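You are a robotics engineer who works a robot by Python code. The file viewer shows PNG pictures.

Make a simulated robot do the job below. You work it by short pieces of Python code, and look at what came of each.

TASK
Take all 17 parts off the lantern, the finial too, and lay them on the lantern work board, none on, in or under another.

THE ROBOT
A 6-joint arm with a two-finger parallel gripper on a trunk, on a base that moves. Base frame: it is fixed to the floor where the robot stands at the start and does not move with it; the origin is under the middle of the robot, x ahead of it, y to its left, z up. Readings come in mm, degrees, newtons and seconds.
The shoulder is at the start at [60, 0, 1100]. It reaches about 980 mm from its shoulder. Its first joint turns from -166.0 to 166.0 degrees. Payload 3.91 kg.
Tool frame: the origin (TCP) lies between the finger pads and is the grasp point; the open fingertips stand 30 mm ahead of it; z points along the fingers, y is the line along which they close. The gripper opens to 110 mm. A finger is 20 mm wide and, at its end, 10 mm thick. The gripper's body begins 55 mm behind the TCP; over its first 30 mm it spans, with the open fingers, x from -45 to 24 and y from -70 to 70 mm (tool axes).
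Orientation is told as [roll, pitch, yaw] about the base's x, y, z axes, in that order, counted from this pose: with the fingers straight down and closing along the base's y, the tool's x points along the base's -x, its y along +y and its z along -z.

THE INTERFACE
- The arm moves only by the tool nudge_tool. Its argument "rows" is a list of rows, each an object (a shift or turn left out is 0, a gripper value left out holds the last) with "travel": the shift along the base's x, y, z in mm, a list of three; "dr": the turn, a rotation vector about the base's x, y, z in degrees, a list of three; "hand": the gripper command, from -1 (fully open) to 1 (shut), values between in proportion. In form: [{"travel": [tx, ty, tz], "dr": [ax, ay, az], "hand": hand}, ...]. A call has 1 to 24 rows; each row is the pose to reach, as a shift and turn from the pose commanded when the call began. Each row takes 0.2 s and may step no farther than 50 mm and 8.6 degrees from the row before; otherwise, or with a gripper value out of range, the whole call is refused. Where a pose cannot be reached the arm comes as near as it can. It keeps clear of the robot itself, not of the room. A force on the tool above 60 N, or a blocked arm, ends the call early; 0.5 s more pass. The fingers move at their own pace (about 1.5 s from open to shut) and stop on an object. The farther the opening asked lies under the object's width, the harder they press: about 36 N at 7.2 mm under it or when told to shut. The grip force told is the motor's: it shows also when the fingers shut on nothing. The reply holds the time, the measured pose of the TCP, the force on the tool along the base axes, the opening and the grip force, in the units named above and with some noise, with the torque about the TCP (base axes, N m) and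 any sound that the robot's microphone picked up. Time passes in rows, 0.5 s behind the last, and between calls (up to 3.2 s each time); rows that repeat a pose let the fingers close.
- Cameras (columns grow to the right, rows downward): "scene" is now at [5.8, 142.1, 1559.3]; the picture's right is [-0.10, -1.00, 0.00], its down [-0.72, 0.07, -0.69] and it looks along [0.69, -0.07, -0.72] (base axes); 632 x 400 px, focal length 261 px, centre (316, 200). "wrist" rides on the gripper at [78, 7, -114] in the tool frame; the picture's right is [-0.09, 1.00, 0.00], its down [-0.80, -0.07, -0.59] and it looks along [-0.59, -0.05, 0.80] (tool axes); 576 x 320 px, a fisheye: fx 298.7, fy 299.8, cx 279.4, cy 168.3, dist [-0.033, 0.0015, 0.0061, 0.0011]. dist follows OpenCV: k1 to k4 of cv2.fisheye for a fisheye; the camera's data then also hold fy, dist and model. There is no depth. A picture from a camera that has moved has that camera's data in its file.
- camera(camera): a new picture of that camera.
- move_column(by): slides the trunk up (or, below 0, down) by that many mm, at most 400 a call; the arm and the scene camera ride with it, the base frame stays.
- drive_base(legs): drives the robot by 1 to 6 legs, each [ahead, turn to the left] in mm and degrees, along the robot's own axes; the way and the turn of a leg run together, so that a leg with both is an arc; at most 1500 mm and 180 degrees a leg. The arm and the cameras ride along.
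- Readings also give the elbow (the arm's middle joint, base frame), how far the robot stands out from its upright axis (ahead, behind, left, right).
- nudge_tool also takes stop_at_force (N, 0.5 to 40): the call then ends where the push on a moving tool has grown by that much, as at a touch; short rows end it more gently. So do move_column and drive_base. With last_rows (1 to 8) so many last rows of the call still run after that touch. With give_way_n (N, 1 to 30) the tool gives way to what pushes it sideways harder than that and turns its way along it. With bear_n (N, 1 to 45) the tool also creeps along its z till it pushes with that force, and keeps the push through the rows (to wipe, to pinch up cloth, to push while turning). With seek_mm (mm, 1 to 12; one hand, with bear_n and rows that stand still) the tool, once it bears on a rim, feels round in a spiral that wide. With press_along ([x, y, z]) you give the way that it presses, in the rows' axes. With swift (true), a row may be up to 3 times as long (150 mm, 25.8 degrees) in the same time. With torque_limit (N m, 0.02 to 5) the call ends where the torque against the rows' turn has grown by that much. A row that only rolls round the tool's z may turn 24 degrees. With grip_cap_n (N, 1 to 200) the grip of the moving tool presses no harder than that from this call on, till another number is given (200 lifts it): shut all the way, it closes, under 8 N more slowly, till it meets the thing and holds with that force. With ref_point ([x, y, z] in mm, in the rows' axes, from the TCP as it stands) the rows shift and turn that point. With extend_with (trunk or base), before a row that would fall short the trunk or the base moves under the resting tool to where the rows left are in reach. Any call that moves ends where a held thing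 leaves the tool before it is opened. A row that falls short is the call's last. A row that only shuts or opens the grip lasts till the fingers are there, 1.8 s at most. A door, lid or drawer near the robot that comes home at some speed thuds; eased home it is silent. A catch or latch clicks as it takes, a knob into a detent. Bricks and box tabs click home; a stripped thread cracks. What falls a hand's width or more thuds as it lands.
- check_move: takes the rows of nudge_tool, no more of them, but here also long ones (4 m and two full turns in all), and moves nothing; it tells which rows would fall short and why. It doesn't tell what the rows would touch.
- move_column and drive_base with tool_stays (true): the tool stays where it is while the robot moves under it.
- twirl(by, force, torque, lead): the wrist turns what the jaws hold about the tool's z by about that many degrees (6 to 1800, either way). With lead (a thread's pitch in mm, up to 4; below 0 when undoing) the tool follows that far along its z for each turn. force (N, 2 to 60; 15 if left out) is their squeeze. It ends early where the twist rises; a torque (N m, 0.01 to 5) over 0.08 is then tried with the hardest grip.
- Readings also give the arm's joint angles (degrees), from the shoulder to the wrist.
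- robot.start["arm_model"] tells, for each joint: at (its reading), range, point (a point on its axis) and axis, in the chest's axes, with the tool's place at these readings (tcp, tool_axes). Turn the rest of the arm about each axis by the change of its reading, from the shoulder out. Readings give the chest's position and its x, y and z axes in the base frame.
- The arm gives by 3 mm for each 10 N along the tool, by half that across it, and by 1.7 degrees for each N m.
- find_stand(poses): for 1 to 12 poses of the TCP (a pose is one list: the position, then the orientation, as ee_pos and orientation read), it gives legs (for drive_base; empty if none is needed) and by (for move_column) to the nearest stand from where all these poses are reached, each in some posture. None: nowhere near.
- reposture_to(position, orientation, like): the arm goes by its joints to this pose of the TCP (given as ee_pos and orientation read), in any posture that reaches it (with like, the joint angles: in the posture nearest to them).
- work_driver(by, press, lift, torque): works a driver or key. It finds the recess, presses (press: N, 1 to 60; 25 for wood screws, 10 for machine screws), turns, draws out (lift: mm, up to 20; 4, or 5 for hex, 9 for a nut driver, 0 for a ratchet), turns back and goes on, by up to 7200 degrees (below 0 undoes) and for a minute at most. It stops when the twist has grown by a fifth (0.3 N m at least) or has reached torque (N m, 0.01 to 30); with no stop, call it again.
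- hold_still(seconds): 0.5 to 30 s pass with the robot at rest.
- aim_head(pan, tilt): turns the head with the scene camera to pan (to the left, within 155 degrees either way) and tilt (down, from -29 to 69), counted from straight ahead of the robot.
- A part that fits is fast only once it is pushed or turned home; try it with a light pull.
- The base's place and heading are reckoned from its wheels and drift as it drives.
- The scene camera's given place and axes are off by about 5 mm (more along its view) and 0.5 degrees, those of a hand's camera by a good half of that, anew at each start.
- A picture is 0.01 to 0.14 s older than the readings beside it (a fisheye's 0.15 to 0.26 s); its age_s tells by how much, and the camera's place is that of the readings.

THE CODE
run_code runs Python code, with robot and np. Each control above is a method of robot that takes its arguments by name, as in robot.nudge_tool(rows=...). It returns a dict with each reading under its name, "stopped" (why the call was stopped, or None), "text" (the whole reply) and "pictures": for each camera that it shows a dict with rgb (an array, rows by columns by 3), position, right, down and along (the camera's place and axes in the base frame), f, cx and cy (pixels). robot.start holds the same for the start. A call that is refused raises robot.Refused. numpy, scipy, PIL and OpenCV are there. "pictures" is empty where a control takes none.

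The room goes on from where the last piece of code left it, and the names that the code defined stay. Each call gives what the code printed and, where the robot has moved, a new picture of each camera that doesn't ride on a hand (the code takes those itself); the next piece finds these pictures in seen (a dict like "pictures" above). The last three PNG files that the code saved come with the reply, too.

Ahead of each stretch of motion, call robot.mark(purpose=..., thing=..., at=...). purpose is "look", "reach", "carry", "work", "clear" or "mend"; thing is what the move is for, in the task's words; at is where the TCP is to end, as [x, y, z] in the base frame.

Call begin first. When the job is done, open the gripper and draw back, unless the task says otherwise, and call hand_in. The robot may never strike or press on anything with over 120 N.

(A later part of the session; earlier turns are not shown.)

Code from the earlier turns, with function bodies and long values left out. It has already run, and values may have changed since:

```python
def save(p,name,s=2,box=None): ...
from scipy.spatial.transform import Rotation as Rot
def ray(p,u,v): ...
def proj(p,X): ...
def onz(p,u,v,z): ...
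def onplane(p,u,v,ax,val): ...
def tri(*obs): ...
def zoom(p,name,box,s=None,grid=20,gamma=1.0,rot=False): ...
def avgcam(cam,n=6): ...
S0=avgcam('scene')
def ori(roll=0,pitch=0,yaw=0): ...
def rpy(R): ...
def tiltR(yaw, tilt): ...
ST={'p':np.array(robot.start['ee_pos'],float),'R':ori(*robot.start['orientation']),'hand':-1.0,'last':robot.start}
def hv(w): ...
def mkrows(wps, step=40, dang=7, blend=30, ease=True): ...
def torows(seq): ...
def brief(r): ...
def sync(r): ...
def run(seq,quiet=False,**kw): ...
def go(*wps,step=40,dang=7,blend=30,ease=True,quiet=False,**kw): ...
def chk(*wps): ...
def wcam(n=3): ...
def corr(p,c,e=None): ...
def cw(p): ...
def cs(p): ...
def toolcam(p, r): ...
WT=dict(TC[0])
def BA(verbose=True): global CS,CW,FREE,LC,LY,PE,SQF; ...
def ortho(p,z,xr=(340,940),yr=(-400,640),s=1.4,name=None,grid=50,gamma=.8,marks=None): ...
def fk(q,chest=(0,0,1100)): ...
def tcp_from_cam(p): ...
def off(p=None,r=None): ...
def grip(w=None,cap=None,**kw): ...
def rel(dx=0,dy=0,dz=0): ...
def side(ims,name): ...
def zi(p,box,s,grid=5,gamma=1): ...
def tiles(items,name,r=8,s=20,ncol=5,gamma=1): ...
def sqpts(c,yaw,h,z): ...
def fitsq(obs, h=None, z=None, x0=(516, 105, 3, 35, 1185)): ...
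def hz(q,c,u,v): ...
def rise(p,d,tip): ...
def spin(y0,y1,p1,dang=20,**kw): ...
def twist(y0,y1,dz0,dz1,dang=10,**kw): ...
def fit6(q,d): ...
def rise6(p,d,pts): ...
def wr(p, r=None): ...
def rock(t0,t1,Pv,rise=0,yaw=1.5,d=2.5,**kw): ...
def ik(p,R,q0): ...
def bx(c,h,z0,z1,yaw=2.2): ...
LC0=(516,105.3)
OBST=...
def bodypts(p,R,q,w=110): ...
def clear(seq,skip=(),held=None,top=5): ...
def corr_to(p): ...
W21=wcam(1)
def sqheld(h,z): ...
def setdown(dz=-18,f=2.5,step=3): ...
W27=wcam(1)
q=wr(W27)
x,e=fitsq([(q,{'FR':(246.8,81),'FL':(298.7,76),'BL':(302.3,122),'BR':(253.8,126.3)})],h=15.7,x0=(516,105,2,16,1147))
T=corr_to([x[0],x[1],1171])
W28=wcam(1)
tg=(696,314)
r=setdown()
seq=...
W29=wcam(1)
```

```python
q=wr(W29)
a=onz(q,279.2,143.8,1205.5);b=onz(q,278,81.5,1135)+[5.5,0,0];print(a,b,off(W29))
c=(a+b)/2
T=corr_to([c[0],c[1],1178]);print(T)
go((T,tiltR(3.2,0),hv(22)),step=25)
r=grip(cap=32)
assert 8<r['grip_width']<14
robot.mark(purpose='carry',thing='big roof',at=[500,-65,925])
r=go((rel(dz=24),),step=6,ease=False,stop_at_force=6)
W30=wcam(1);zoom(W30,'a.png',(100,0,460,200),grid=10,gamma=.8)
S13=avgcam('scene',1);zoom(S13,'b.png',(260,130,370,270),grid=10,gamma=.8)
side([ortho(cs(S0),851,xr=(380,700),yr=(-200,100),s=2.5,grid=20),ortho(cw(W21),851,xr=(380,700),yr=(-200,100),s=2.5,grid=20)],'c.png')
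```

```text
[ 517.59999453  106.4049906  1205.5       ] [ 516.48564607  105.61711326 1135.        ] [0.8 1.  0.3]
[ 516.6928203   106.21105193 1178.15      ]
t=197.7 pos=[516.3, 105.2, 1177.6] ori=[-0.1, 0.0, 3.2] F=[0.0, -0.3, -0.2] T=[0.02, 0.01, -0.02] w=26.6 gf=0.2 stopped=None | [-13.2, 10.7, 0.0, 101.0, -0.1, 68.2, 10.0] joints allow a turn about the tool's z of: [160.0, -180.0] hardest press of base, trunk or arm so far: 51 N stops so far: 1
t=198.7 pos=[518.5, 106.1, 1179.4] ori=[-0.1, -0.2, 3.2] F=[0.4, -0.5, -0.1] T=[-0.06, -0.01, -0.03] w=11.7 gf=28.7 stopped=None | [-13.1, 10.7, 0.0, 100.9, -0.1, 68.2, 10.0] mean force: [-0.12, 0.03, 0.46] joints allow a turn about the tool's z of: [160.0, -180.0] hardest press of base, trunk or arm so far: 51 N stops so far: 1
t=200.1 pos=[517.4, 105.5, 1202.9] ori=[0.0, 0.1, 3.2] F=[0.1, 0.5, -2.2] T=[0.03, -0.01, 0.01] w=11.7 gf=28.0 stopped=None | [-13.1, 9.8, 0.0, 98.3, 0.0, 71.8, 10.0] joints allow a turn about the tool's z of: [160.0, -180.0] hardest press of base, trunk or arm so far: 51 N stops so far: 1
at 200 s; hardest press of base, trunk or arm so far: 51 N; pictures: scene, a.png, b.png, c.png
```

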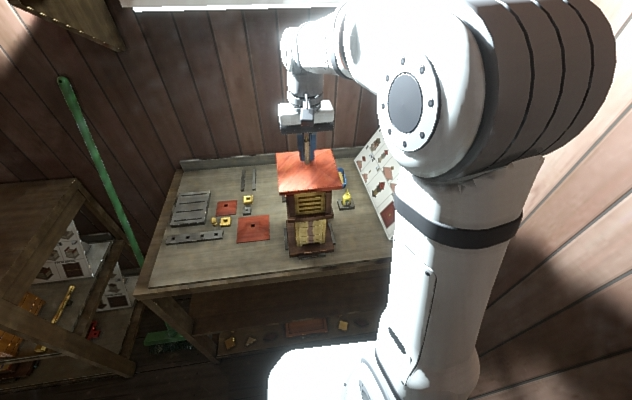

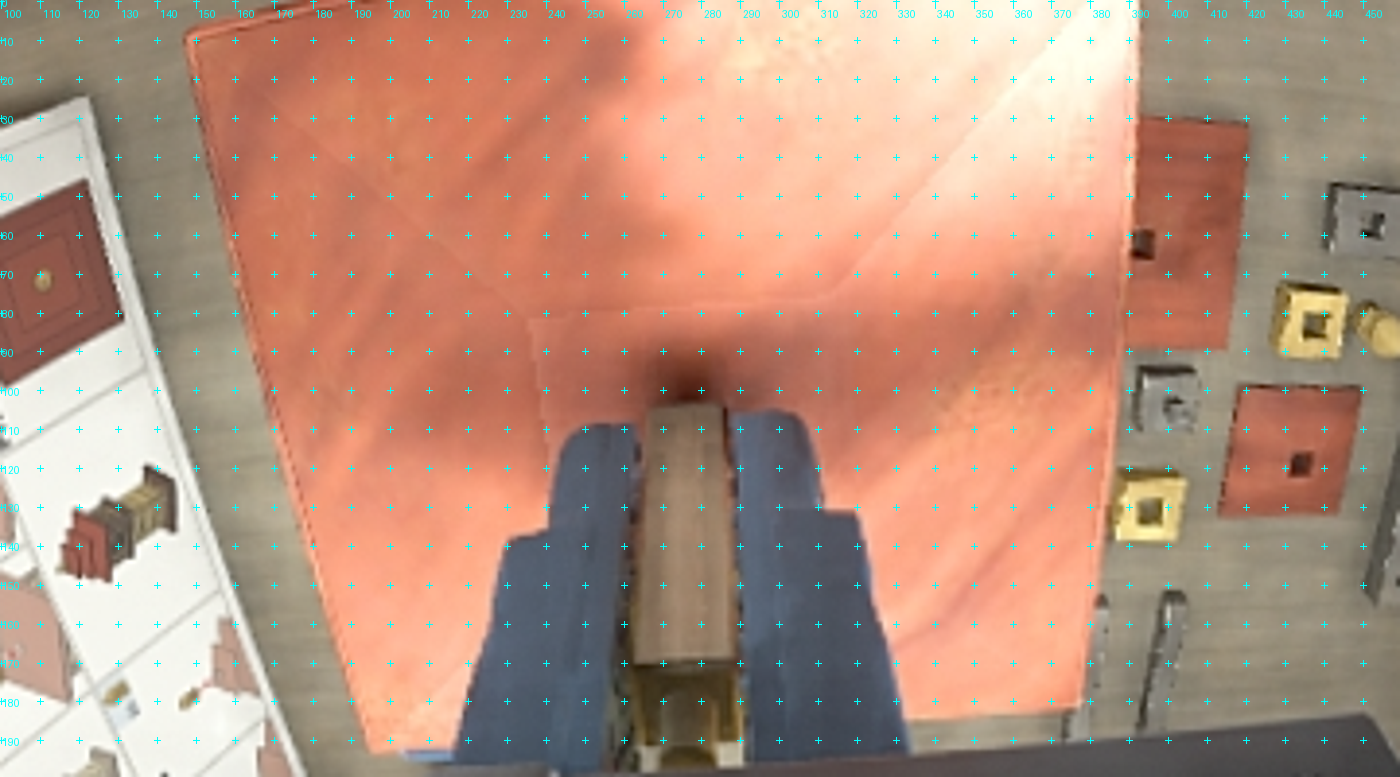

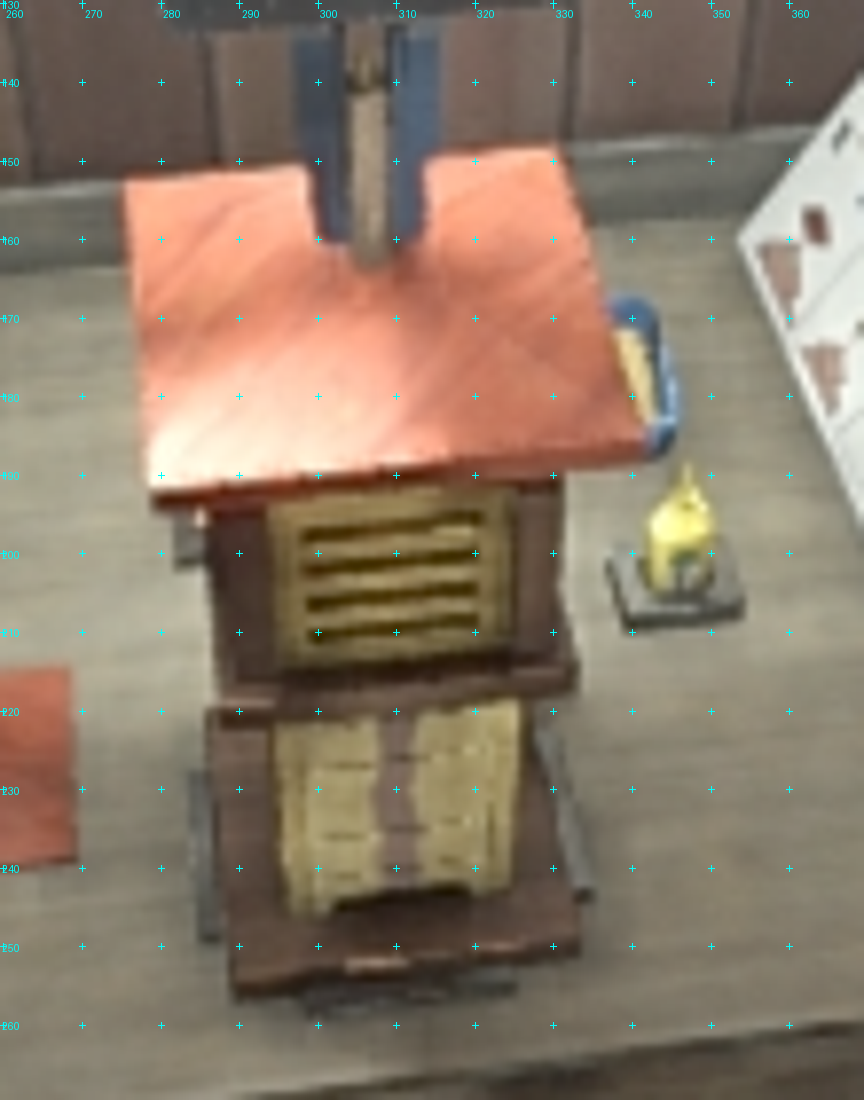

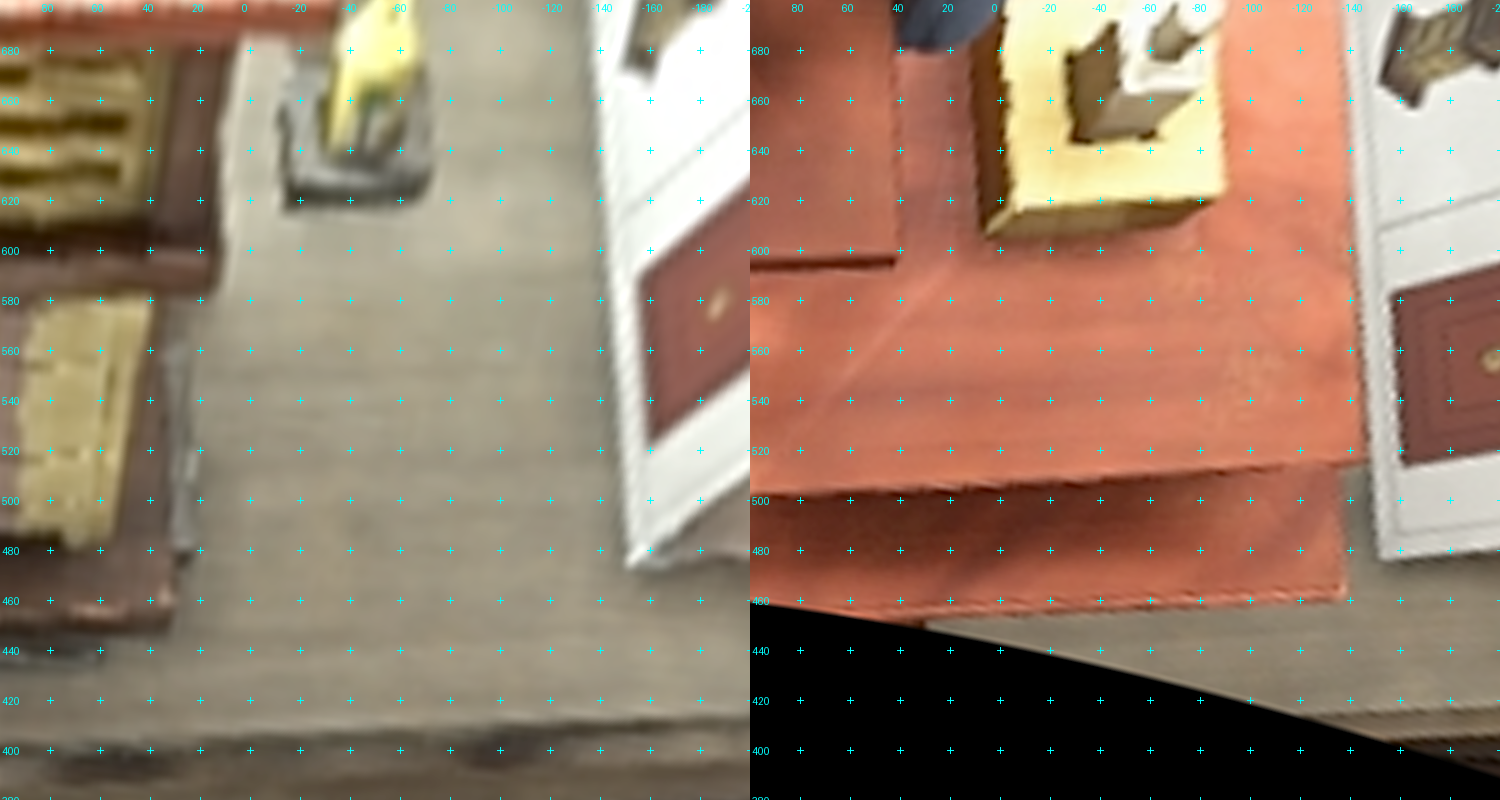

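```python
OBST.pop('r1');OBST.pop('rod');OBST['cage']=bx(LC0,55,1020,1112)
robot.mark(purpose='carry',thing='big roof',at=[500,-64.5,925])
seq=mkrows([(rel(dz=28),),([505,-72,1232],),([500,-70,1060],tiltR(2.8,0)),([500,-64.5,985],None),([500,-64.5,942],None)],blend=35,step=36)
clear(seq,held=sqheld(74,72),top=7);run(seq)
Wp=wcam(1);zoom(Wp,'a.png',(100,0,460,200),grid=10,gamma=.8)
r=setdown(dz=-28,f=4.5)
S14=avgcam('scene',2);zoom(S14,'b.png',(260,150,400,280),grid=10,gamma=.8)
```

```text
rows 16 [('base', 'held', 15, 15), ('card', 'held', 20, 15), ('bench', 'held', 20, 15), ('shelf', 'wrist', 30, 0), ('shelf', 'fore', 30, 0), ('cage', 'held', 36, 0), ('deck', 'held', 39, 10)] q end [8.0, 27.0, 0.0, 121.0, 0.0, 32.0, -11.0]
t=203.8 pos=[500.2, -63.9, 941.9] ori=[0.0, 0.1, 3.2] F=[-0.1, 1.0, -2.6] T=[0.03, 0.0, 0.01] w=11.7 gf=28.9 stopped=None | [8.2, 26.8, 0.0, 120.8, 0.0, 32.4, -11.3] joints allow a turn about the tool's z of: [180.0, -160.0] hardest press of base, trunk or arm so far: 51 N stops so far: 1
t=206.0 pos=[499.6, -65.1, 925.8] ori=[0.0, -0.1, 3.1] F=[0.2, 0.1, -2.1] T=[0.05, -0.08, -0.01] w=11.7 gf=29.2 stopped=stopped in row 9: the force on the tool changed by as much as was asked; the commanded pose now lies on the row's line, as far along as the tool got | [8.4, 28.9, 0.0, 121.1, 0.0, 30.0, -11.5] joints allow a turn about the tool's z of: [180.0, -160.0] hardest press of base, trunk or arm so far: 51 N stops so far: 1 stopped in row 9: the force on the tool changed by as much as was asked; the commanded pose now lies on the row's line, as far along as the tool got
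at 206 s; hardest press of base, trunk or arm so far: 51 N; pictures: scene, a.png, b.png
```

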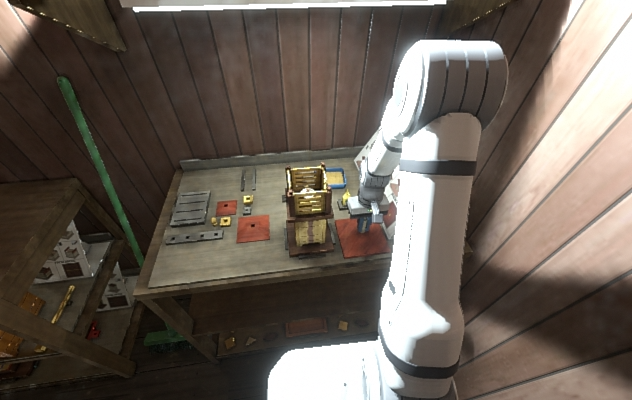

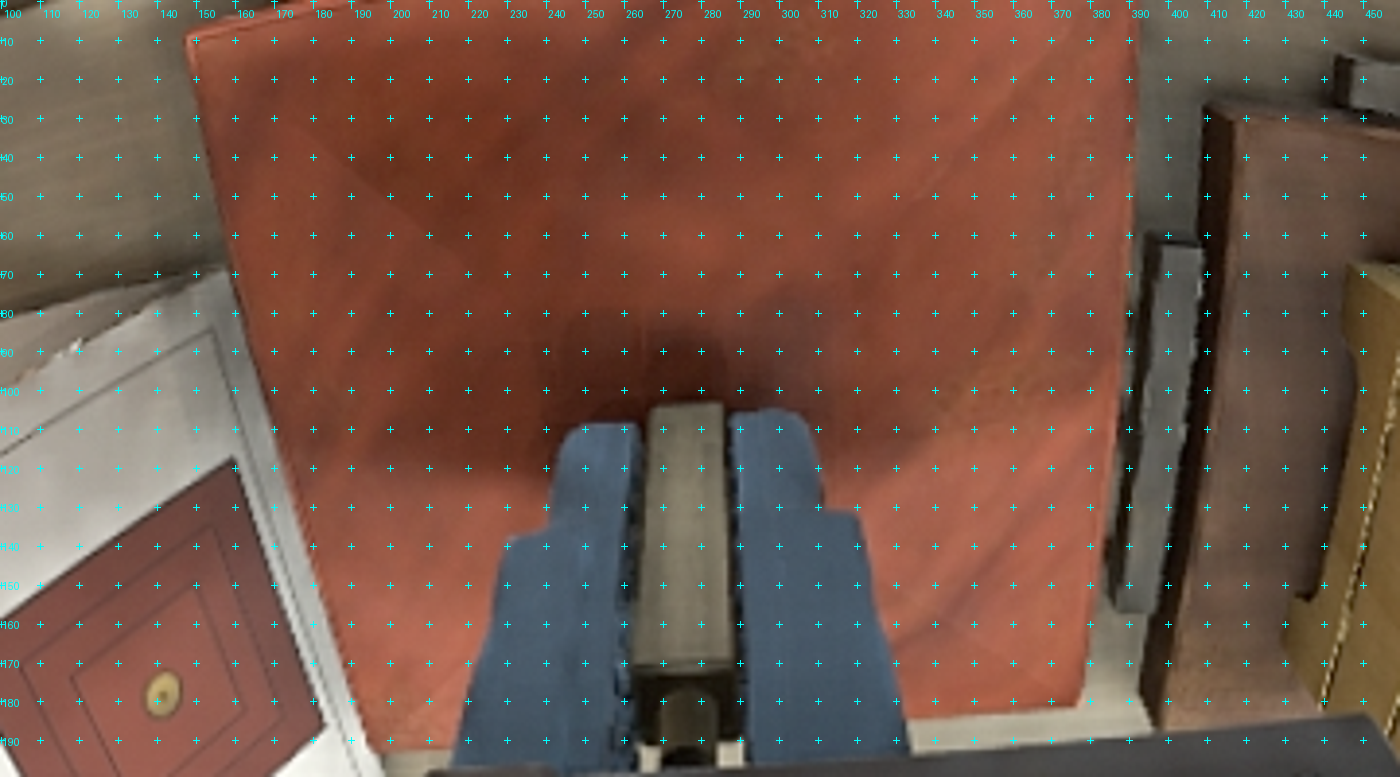

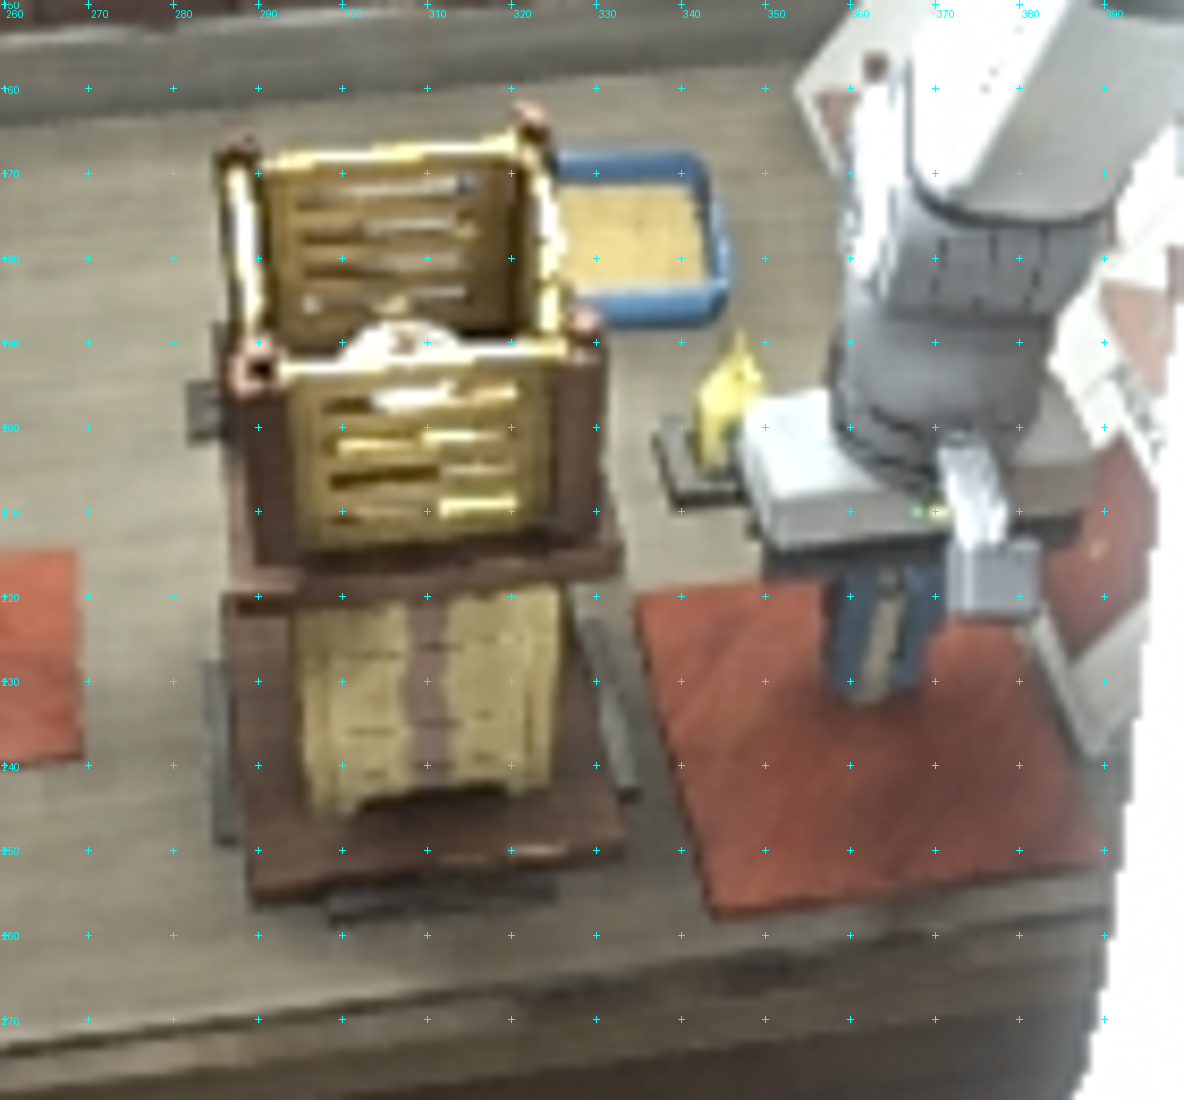

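```python
OBST['roof1']=bx((500,-65),74,850,882,3);OBST['rod1']=bx((500,-65),7,880,955)
robot.mark(purpose='clear',thing='big roof',at=list(rel(dz=80)))
run([(rel(dz=-1.5),ST['R'],1.0)],quiet=True)
grip(26)
robot.mark(purpose='reach',thing='right panel',at=[518,60,1118])
seq=mkrows([(rel(dz=85),),([505,-50,1175],),([518,59,1175],tiltR(3,0),hv(24))],blend=40)
clear(seq);run(seq)
W31=wcam(1);zoom(W31,'a.png',(200,0,460,200),grid=10,gamma=.8)
S15=avgcam('scene',2);zoom(S15,'b.png',(270,150,410,280),grid=10,gamma=.8)
```

```text
t=206.8 pos=[500.2, -64.1, 923.1] ori=[0.0, -0.1, 3.1] F=[-1.0, 0.9, 0.3] T=[0.0, -0.01, 0.02] w=25.7 gf=0.1 stopped=None | [8.4, 29.1, 0.0, 121.0, 0.0, 29.8, -11.5] mean force: [0.07, 0.35, 0.29] joints allow a turn about the tool's z of: [180.0, -160.0] hardest press of base, trunk or arm so far: 51 N stops so far: 1
rows 11 [('rod1', 'finger', 7, 1), ('roof1', 'finger', 31, 0), ('cage', 'finger', 31, 9), ('rod1', 'body', 45, 0), ('shelf', 'wrist', 50, 10)] q end [-7.0, 10.0, 0.0, 103.0, 0.0, 67.0, 4.0]
t=209.4 pos=[516.3, 58.9, 1172.6] ori=[-0.2, 0.0, 3.1] F=[-0.9, -0.2, -0.4] T=[-0.01, -0.01, 0.03] w=23.9 gf=0.1 stopped=None | [-7.4, 9.9, 0.0, 102.9, -0.3, 67.2, 4.4] joints allow a turn about the tool's z of: [160.0, -170.0] hardest press of base, trunk or arm so far: 51 N stops so far: 1
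at 209 s; hardest press of base, trunk or arm so far: 51 N; pictures: scene, a.png, b.png
```

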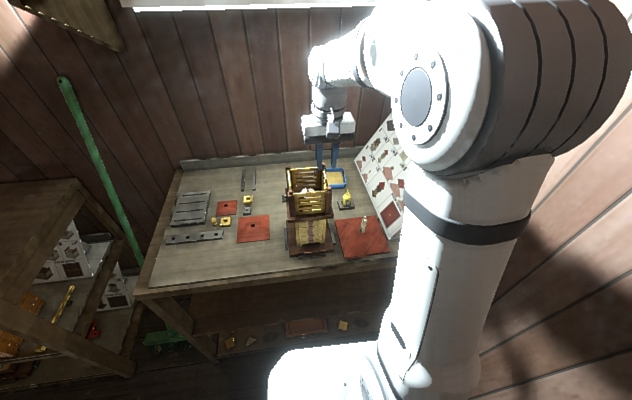

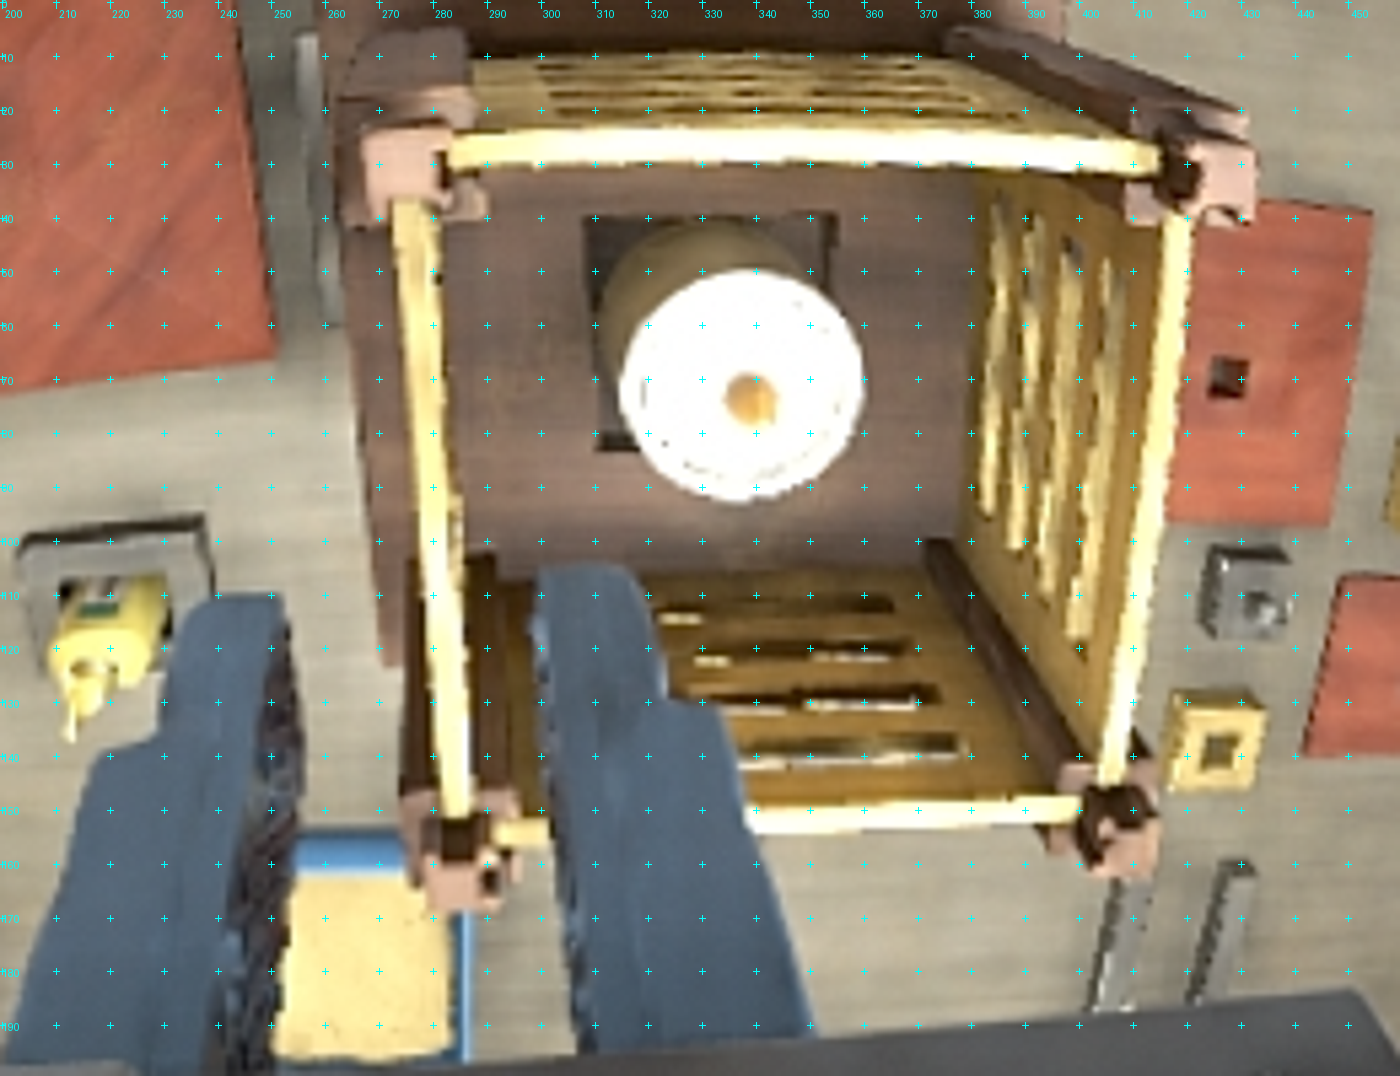

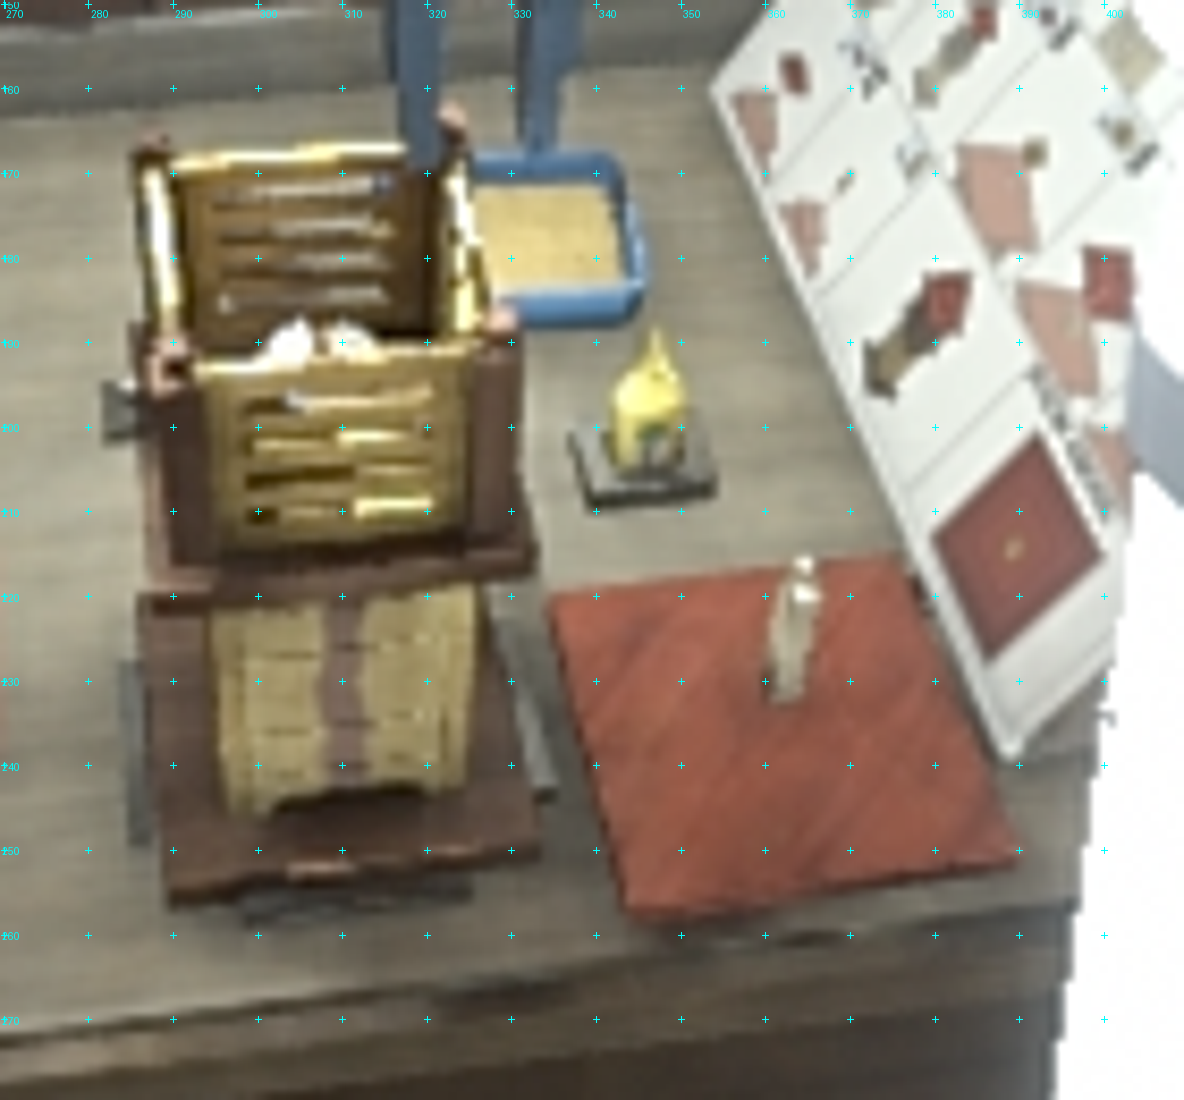

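```python
q=wr(W31);print(off(W31))
x,e=fitsq([(cw(W31),{'FR':(274.3,30.5),'FL':(427,32.5),'BL':(407.5,156),'BR':(286,163)}),(cs(S15),{'FL':(289.3,190.7),'FR':(328.3,187.5),'BL':(287.5,166.5),'BR':(322.7,163.2)})],x0=(516,105,3,46,1112));print('tenon tops',x,e)
for n,uv in {'FR':(274.3,30.5),'FL':(427,32.5),'BL':(407.5,156),'BR':(286,163)}.items(): print(n,onz(cw(W31),*uv,x[4]).round(1))
print('front panel top',tri((cw(W31),345,26.8),(cs(S15),308.5,191.8)),'back',tri((cw(W31),349,152),(cs(S15),305,167.8)))
for z in (1100,1103):
    print(z,[[onz(cw(W31),*uv,z)[:2].round(1).tolist() for uv in pr] for pr in (((276.8,37),(284.3,151.5)),((282.5,27.5),(414.5,29)),((418.3,39),(405.5,146)),((291,154.3),(400,149.5)))])
print('panel thickness',np.linalg.norm(onz(cw(W31),272.5,40,1102)-onz(cw(W31),281.3,40,1102)))
print('post',[onz(cw(W31),*uv,1103).round(1) for uv in ((261.5,17.5),(287.5,15.5),(290,39.5),(263.5,41.5))])
print('pocket',[onz(cw(W31),*uv,1020.4).round(1) for uv in ((308,39.5),(355,39),(310.3,83.3))],'deck BR',onz(cw(W31),271,123.5,1020.4).round(1))
print('candle top z',hz(cw(W31),x,337.3,71),'flame',hz(cw(W31),x,339.3,73.7),np.linalg.norm(onz(cw(W31),314.5,71,1055)-onz(cw(W31),360,71,1055)))
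```

```text
[ 0.   0.3 -0.8]
tenon tops [ 516.14  107.88    2.01   47.57 1111.56] 1.21
FR [ 470.4   58.4 1111.6]
FL [ 467.   154.6 1111.6]
BL [ 561.8  156.3 1111.6]
BR [ 565.6   62.8 1111.6]
front panel top (array([ 470.8,  104.2, 1097.7]), [1.3, 1.3]) back (array([ 561.4,  109. , 1102.9]), [2.1, 2.1])
1100 [[[476.8, 59.5], [563.2, 61.8]], [[470.7, 63.2], [467.5, 150.8]], [[474.2, 154.4], [560.2, 158.4]], [[565.9, 66.8], [563.4, 154.2]]]
1103 [[[476.2, 59.5], [561.2, 61.8]], [[470.2, 63.2], [467.1, 149.4]], [[473.7, 153.0], [558.2, 156.9]], [[563.9, 66.8], [561.5, 152.7]]]
panel thickness 5.461841939182509
post [array([ 463.2,   50.8, 1103. ]), array([ 462.5,   66.5, 1103. ]), array([ 478.1,   67.6, 1103. ]), array([ 478.8,   51.2, 1103. ])]
pocket [array([ 495.8,   86. , 1020.4]), array([ 494.4,  129.2, 1020.4]), array([ 538.9,   88.2, 1020.4])] deck BR [ 581.4   48.9 1020.4]
candle top z 1051.576372464037 flame 1059.1884572276426 38.203130920257856
at 209 s; hardest press of base, trunk or arm so far: 51 N; pictures: none, as the robot has not moved
```

```python
def layR(phi,yaw=2.2): return Rot.from_euler('z',yaw,degrees=True)*Rot.from_euler('y',-phi,degrees=True)*tiltR(-90,0)
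PANB=[(519,529),(519,433),(506,336),(507,239)]
panel_held=[(a*43.5,0,z) for a in(-1,0,1) for z in(16,55,97)]
def laypose(B,phi=54,L=97,h=8): 
    R=layR(phi);return np.array([B[0],B[1],850+2.2+h])-R.apply([0,0,L]),R
sv=(ST['p'].copy(),ST['R'],ST['hand'])
ST['p']=np.array([519,61,1218.]);ST['hand']=1
for B in PANB:
    p,R=laypose(B)
    seq=mkrows([([505,170,1230],tiltR(-25,0)),(p+[10,max(0,300-p[1]),140],layR(35)),(p+[0,0,45],R),(p,R)],blend=50)
    qs=clear(seq,held=panel_held,top=6);print('  max step',np.abs(np.diff(qs,axis=0)).max(0).round())
ST['p'],ST['R'],ST['hand']=sv
for B in (PANB[0],PANB[3]):
    p,R=laypose(B);chk(([505,170,1230],tiltR(-25,0)),(p+[10,max(0,300-p[1]),140],layR(35)),(p,R))
```

```text
rows 20 [('holder', 'held', 9, 19), ('bench', 'held', 10, 19), ('cage', 'held', 11, 0), ('shelf', 'wrist', 31, 0), ('shelf', 'fore', 31, 0), ('bench', 'finger', 40, 19)] q end [-67.0, 50.0, 0.0, 98.0, -87.0, 47.0, 228.0]
  max step [ 4.  4.  0.  4. 15.  6. 16.]
rows 20 [('bench', 'held', 10, 19), ('cage', 'held', 10, 4), ('holder', 'held', 13, 19), ('shelf', 'wrist', 31, 0), ('shelf', 'fore', 31, 0), ('bench', 'finger', 40, 19)] q end [-63.0, 43.0, 0.0, 115.0, -102.0, 46.0, 243.0]
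  max step [ 4.  5.  0.  3. 17.  6. 19.]
rows 20 [('roof2', 'held', 7, 19), ('cage', 'held', 9, 4), ('bench', 'held', 10, 19), ('holder', 'held', 29, 19), ('shelf', 'wrist', 31, 0), ('shelf', 'fore', 31, 0)] q end [-58.0, 38.0, 0.0, 131.0, -116.0, 48.0, 258.0]
  max step [ 4.  7.  0.  4. 22.  9. 25.]
rows 20 [('cage', 'held', 7, 5), ('base', 'held', 8, 19), ('roof2', 'held', 10, 19), ('bench', 'held', 10, 19), ('shelf', 'wrist', 31, 0), ('shelf', 'fore', 31, 0)] q end [-48.0, 35.0, 0.0, 144.0, -133.0, 53.0, 269.0]
  max step [ 3.  7.  0.  6. 28. 12. 29.]
would fall short: row 13, 14, 15, 16, 17 (row 13: joint 6 at its end (1 is at the shoulder); short by 21.0 mm and 4.0 degrees; another posture of the arm reaches the last pose; with extend_with the robot looks for a place from which the rows are in reach)
would fall short: row 13, 14, 15, 16, 17, 18 (row 13: joint 6 at its end (1 is at the shoulder); short by 4.0 mm and 1.0 degrees; another posture of the arm reaches the last pose; with extend_with the robot looks for a place from which the rows are in reach)
at 209 s; hardest press of base, trunk or arm so far: 51 N; pictures: scene
```

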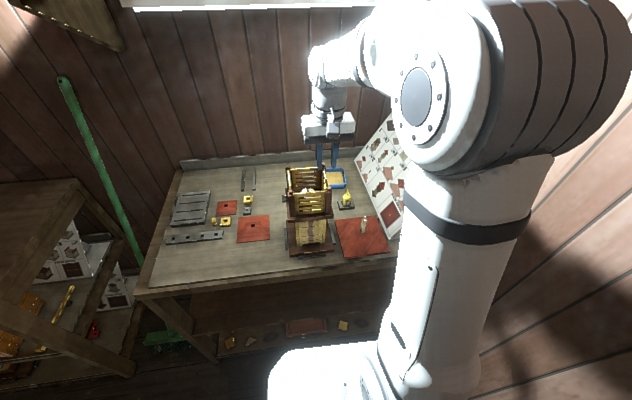

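```python
def layR(phi,yaw=2.2): return Rot.from_euler('z',yaw,degrees=True)*Rot.from_euler('y',-phi,degrees=True)*tiltR(90,0)
ST['p']=np.array([519,61,1222.]);ST['hand']=1
for B in PANB:
    p,R=laypose(B)
    seq=mkrows([([505,215,1232],tiltR(35,0)),(p+[20,max(0,320-p[1]),150],layR(30)),(p+[0,0,45],R),(p,R)],blend=50)
    qs=clear(seq,held=panel_held,top=8);print('  max step',np.abs(np.diff(qs,axis=0)).max(0).round())
ST['p'],ST['R'],ST['hand']=sv
for B in (PANB[0],PANB[2],PANB[3]):
    p,R=laypose(B);chk(([505,215,1232],tiltR(35,0)),(p+[20,max(0,320-p[1]),150],layR(30)),(p,R))
```

```text
rows 20 [('holder', 'held', 9, 19), ('bench', 'held', 10, 19), ('cage', 'held', 14, 0), ('shelf', 'wrist', 30, 0), ('shelf', 'fore', 30, 0), ('bench', 'finger', 40, 19), ('bench', 'body', 53, 19), ('holder', 'finger', 71, 19)] q end [-68.0, 50.0, 0.0, 98.0, -87.0, 47.0, 48.0]
  max step [ 5.  4.  0.  4. 15.  4. 16.]
rows 20 [('bench', 'held', 10, 19), ('holder', 'held', 13, 19), ('cage', 'held', 14, 0), ('shelf', 'wrist', 30, 0), ('shelf', 'fore', 30, 0), ('bench', 'finger', 40, 19), ('roof2', 'held', 49, 19), ('bench', 'body', 53, 19)] q end [-63.0, 43.0, 0.0, 115.0, -102.0, 46.0, 63.0]
  max step [ 4.  5.  0.  4. 18.  6. 20.]
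rows 20 [('roof2', 'held', 7, 19), ('bench', 'held', 10, 19), ('cage', 'held', 14, 0), ('holder', 'held', 29, 19), ('shelf', 'wrist', 30, 0), ('shelf', 'fore', 30, 0), ('bench', 'finger', 40, 19), ('bench', 'body', 56, 19)] q end [-58.0, 38.0, 0.0, 131.0, -116.0, 48.0, 78.0]
  max step [ 4.  6.  0.  4. 24.  9. 27.]
rows 20 [('base', 'held', 8, 19), ('roof2', 'held', 10, 19), ('bench', 'held', 10, 19), ('cage', 'held', 14, 0), ('shelf', 'wrist', 30, 0), ('shelf', 'fore', 30, 0), ('bench', 'finger', 40, 19), ('ped', 'held', 44, 18)] q end [-48.0, 35.0, 0.0, 144.0, -133.0, 53.0, 89.0]
  max step [ 4.  7.  0.  7. 30. 12. 32.]
every row is in reach
every row is in reach
every row is in reach
at 209 s; hardest press of base, trunk or arm so far: 51 N; pictures: scene
```

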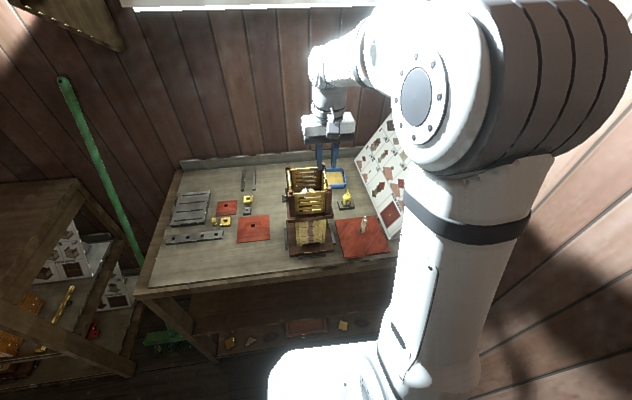

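```python
T=corr_to([518.2,60.9,1117]);print(T)
go((T,tiltR(2,0),hv(16)),step=25)
W32=wcam(1);zoom(W32,'a.png',(200,0,400,200),grid=10,gamma=.9)
q=wr(W32);print(off(W32))
print(proj(corr(WT,CW),[[x_,y_,16] for x_ in(40,0,-40) for y_ in(-2.6,2.6)]).round(1).tolist())
```

```text
[ 519.05   60.95 1118.2 ]
t=210.7 pos=[520.4, 62.0, 1115.4] ori=[-0.1, 0.2, 2.2] F=[0.5, -0.1, 0.0] T=[0.01, -0.03, -0.03] w=15.6 gf=0.0 stopped=None | [-7.7, 13.1, 0.0, 108.0, -0.2, 59.0, 5.7] joints allow a turn about the tool's z of: [160.0, -170.0] hardest press of base, trunk or arm so far: 51 N stops so far: 1
[1.1 1.  0.2]
[[262.9, 61.5], [274.4, 60.5], [271.9, 137.4], [282.1, 136.6], [279.1, 196.2], [287.9, 195.6]]
at 211 s; hardest press of base, trunk or arm so far: 51 N; pictures: scene, a.png
```

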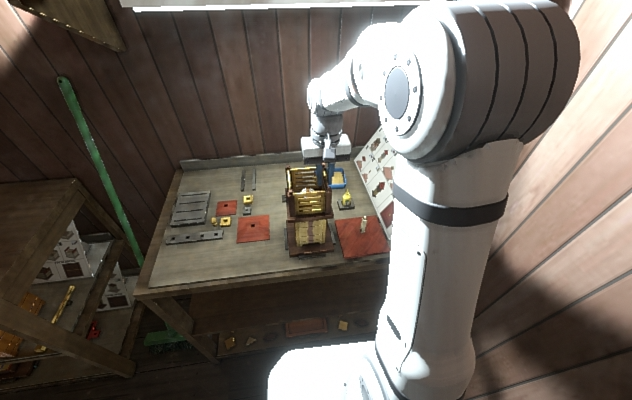

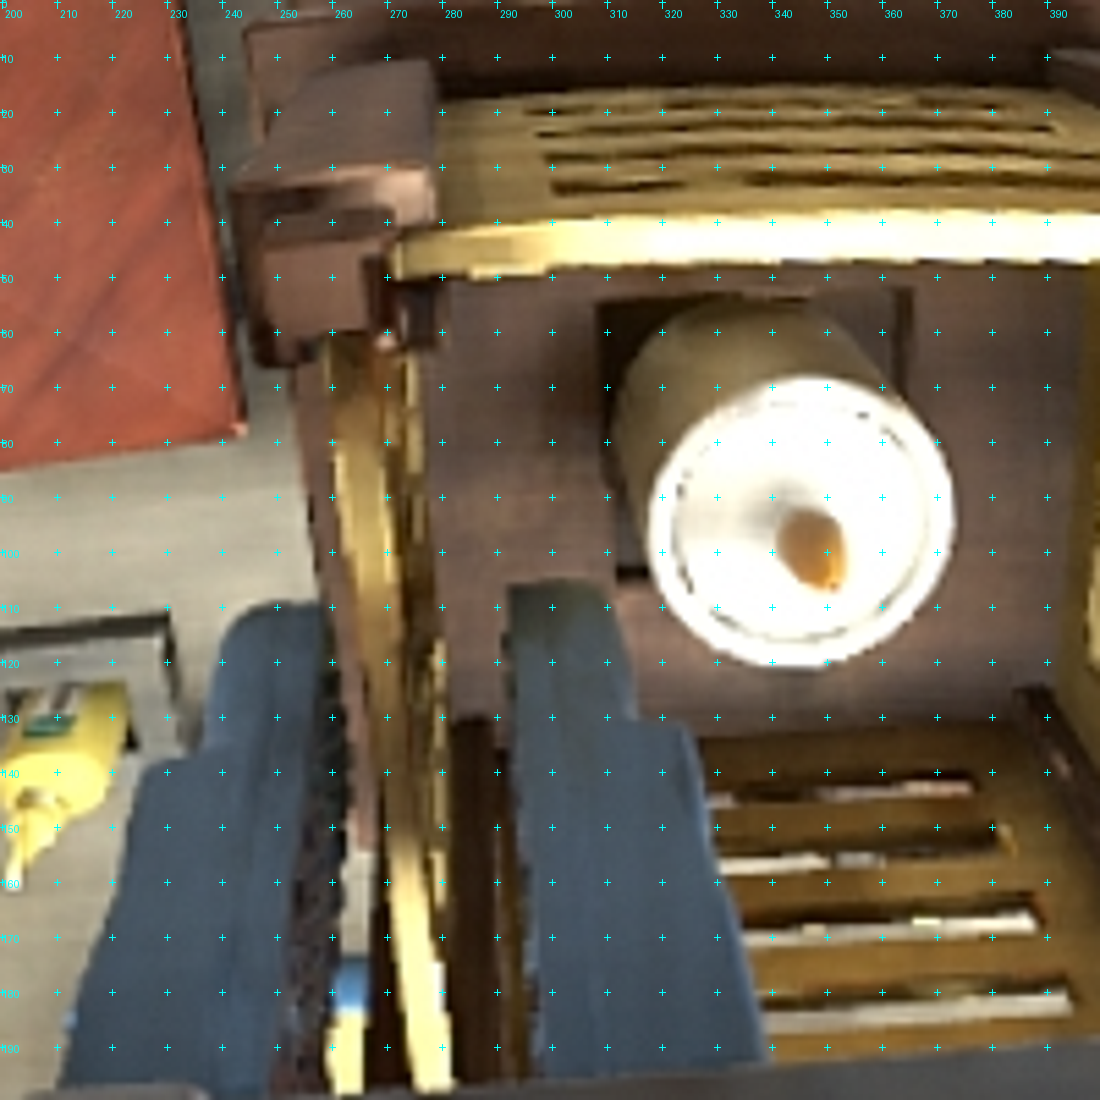

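```python
TCAM=corr(WT,CW)
def intool(u,v,z): return onz(TCAM,u,v,z)
tz=ST['last']['ee_pos'][2]
print('tenon',intool(256.3,52,tz-1111.5),'edge',[intool(u,v,tz-1101.5).round(1) for u,v in((263.5,65),(271.3,137),(278.3,195))], proj(TCAM,[[10,0,30]]))
dx=intool(256.3,52,tz-1111.5)[0]-47.5
go((ST['p']+ST['R'].apply([dx,-2.7,0]),tiltR(1.7,0)),ease=False,quiet=True)
r=grip(cap=14)
W33=wcam(1)
robot.mark(purpose='carry',thing='right panel',at=list(laypose(PANB[0],h=0)[0]))
r=go((rel(dz=30),),step=6,ease=False,stop_at_force=3)
W34=wcam(1)
side([zi(W33,(220,0,420,200),4.2,10,.9),zi(W34,(220,0,420,200),4.2,10,.9)],'a.png')
S16=avgcam('scene',1);side([zi(S15,(275,140,345,230),11,10,.8),zi(S16,(275,140,345,230),11,10,.8)],'b.png')
```

```text
tenon [47.77771769 -3.77974546  3.9       ] edge [array([38.9, -2.3, 13.9]), array([ 1.5, -2.7, 13.9]), array([-37.1,  -2.8,  13.9])] [[275.4559434  107.49966903]]
t=212.1 pos=[520.0, 57.5, 1116.0] ori=[-0.1, 0.1, 1.6] F=[0.1, 0.5, 0.6] T=[0.05, -0.01, -0.02] w=3.1 gf=15.1 stopped=None | [-7.3, 13.1, 0.0, 108.1, -0.2, 58.9, 5.9] mean force: [0.36, 0.03, 0.31] joints allow a turn about the tool's z of: [160.0, -170.0] hardest press of base, trunk or arm so far: 51 N stops so far: 1
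t=213.7 pos=[519.1, 58.8, 1146.5] ori=[-0.1, 0.1, 1.6] F=[-0.4, 0.1, 1.0] T=[-0.03, -0.01, 0.0] w=3.1 gf=14.6 stopped=None | [-7.4, 11.4, 0.0, 105.3, -0.2, 63.4, 5.9] joints allow a turn about the tool's z of: [160.0, -170.0] hardest press of base, trunk or arm so far: 51 N stops so far: 1
at 214 s; hardest press of base, trunk or arm so far: 51 N; pictures: scene, a.png, b.png
```

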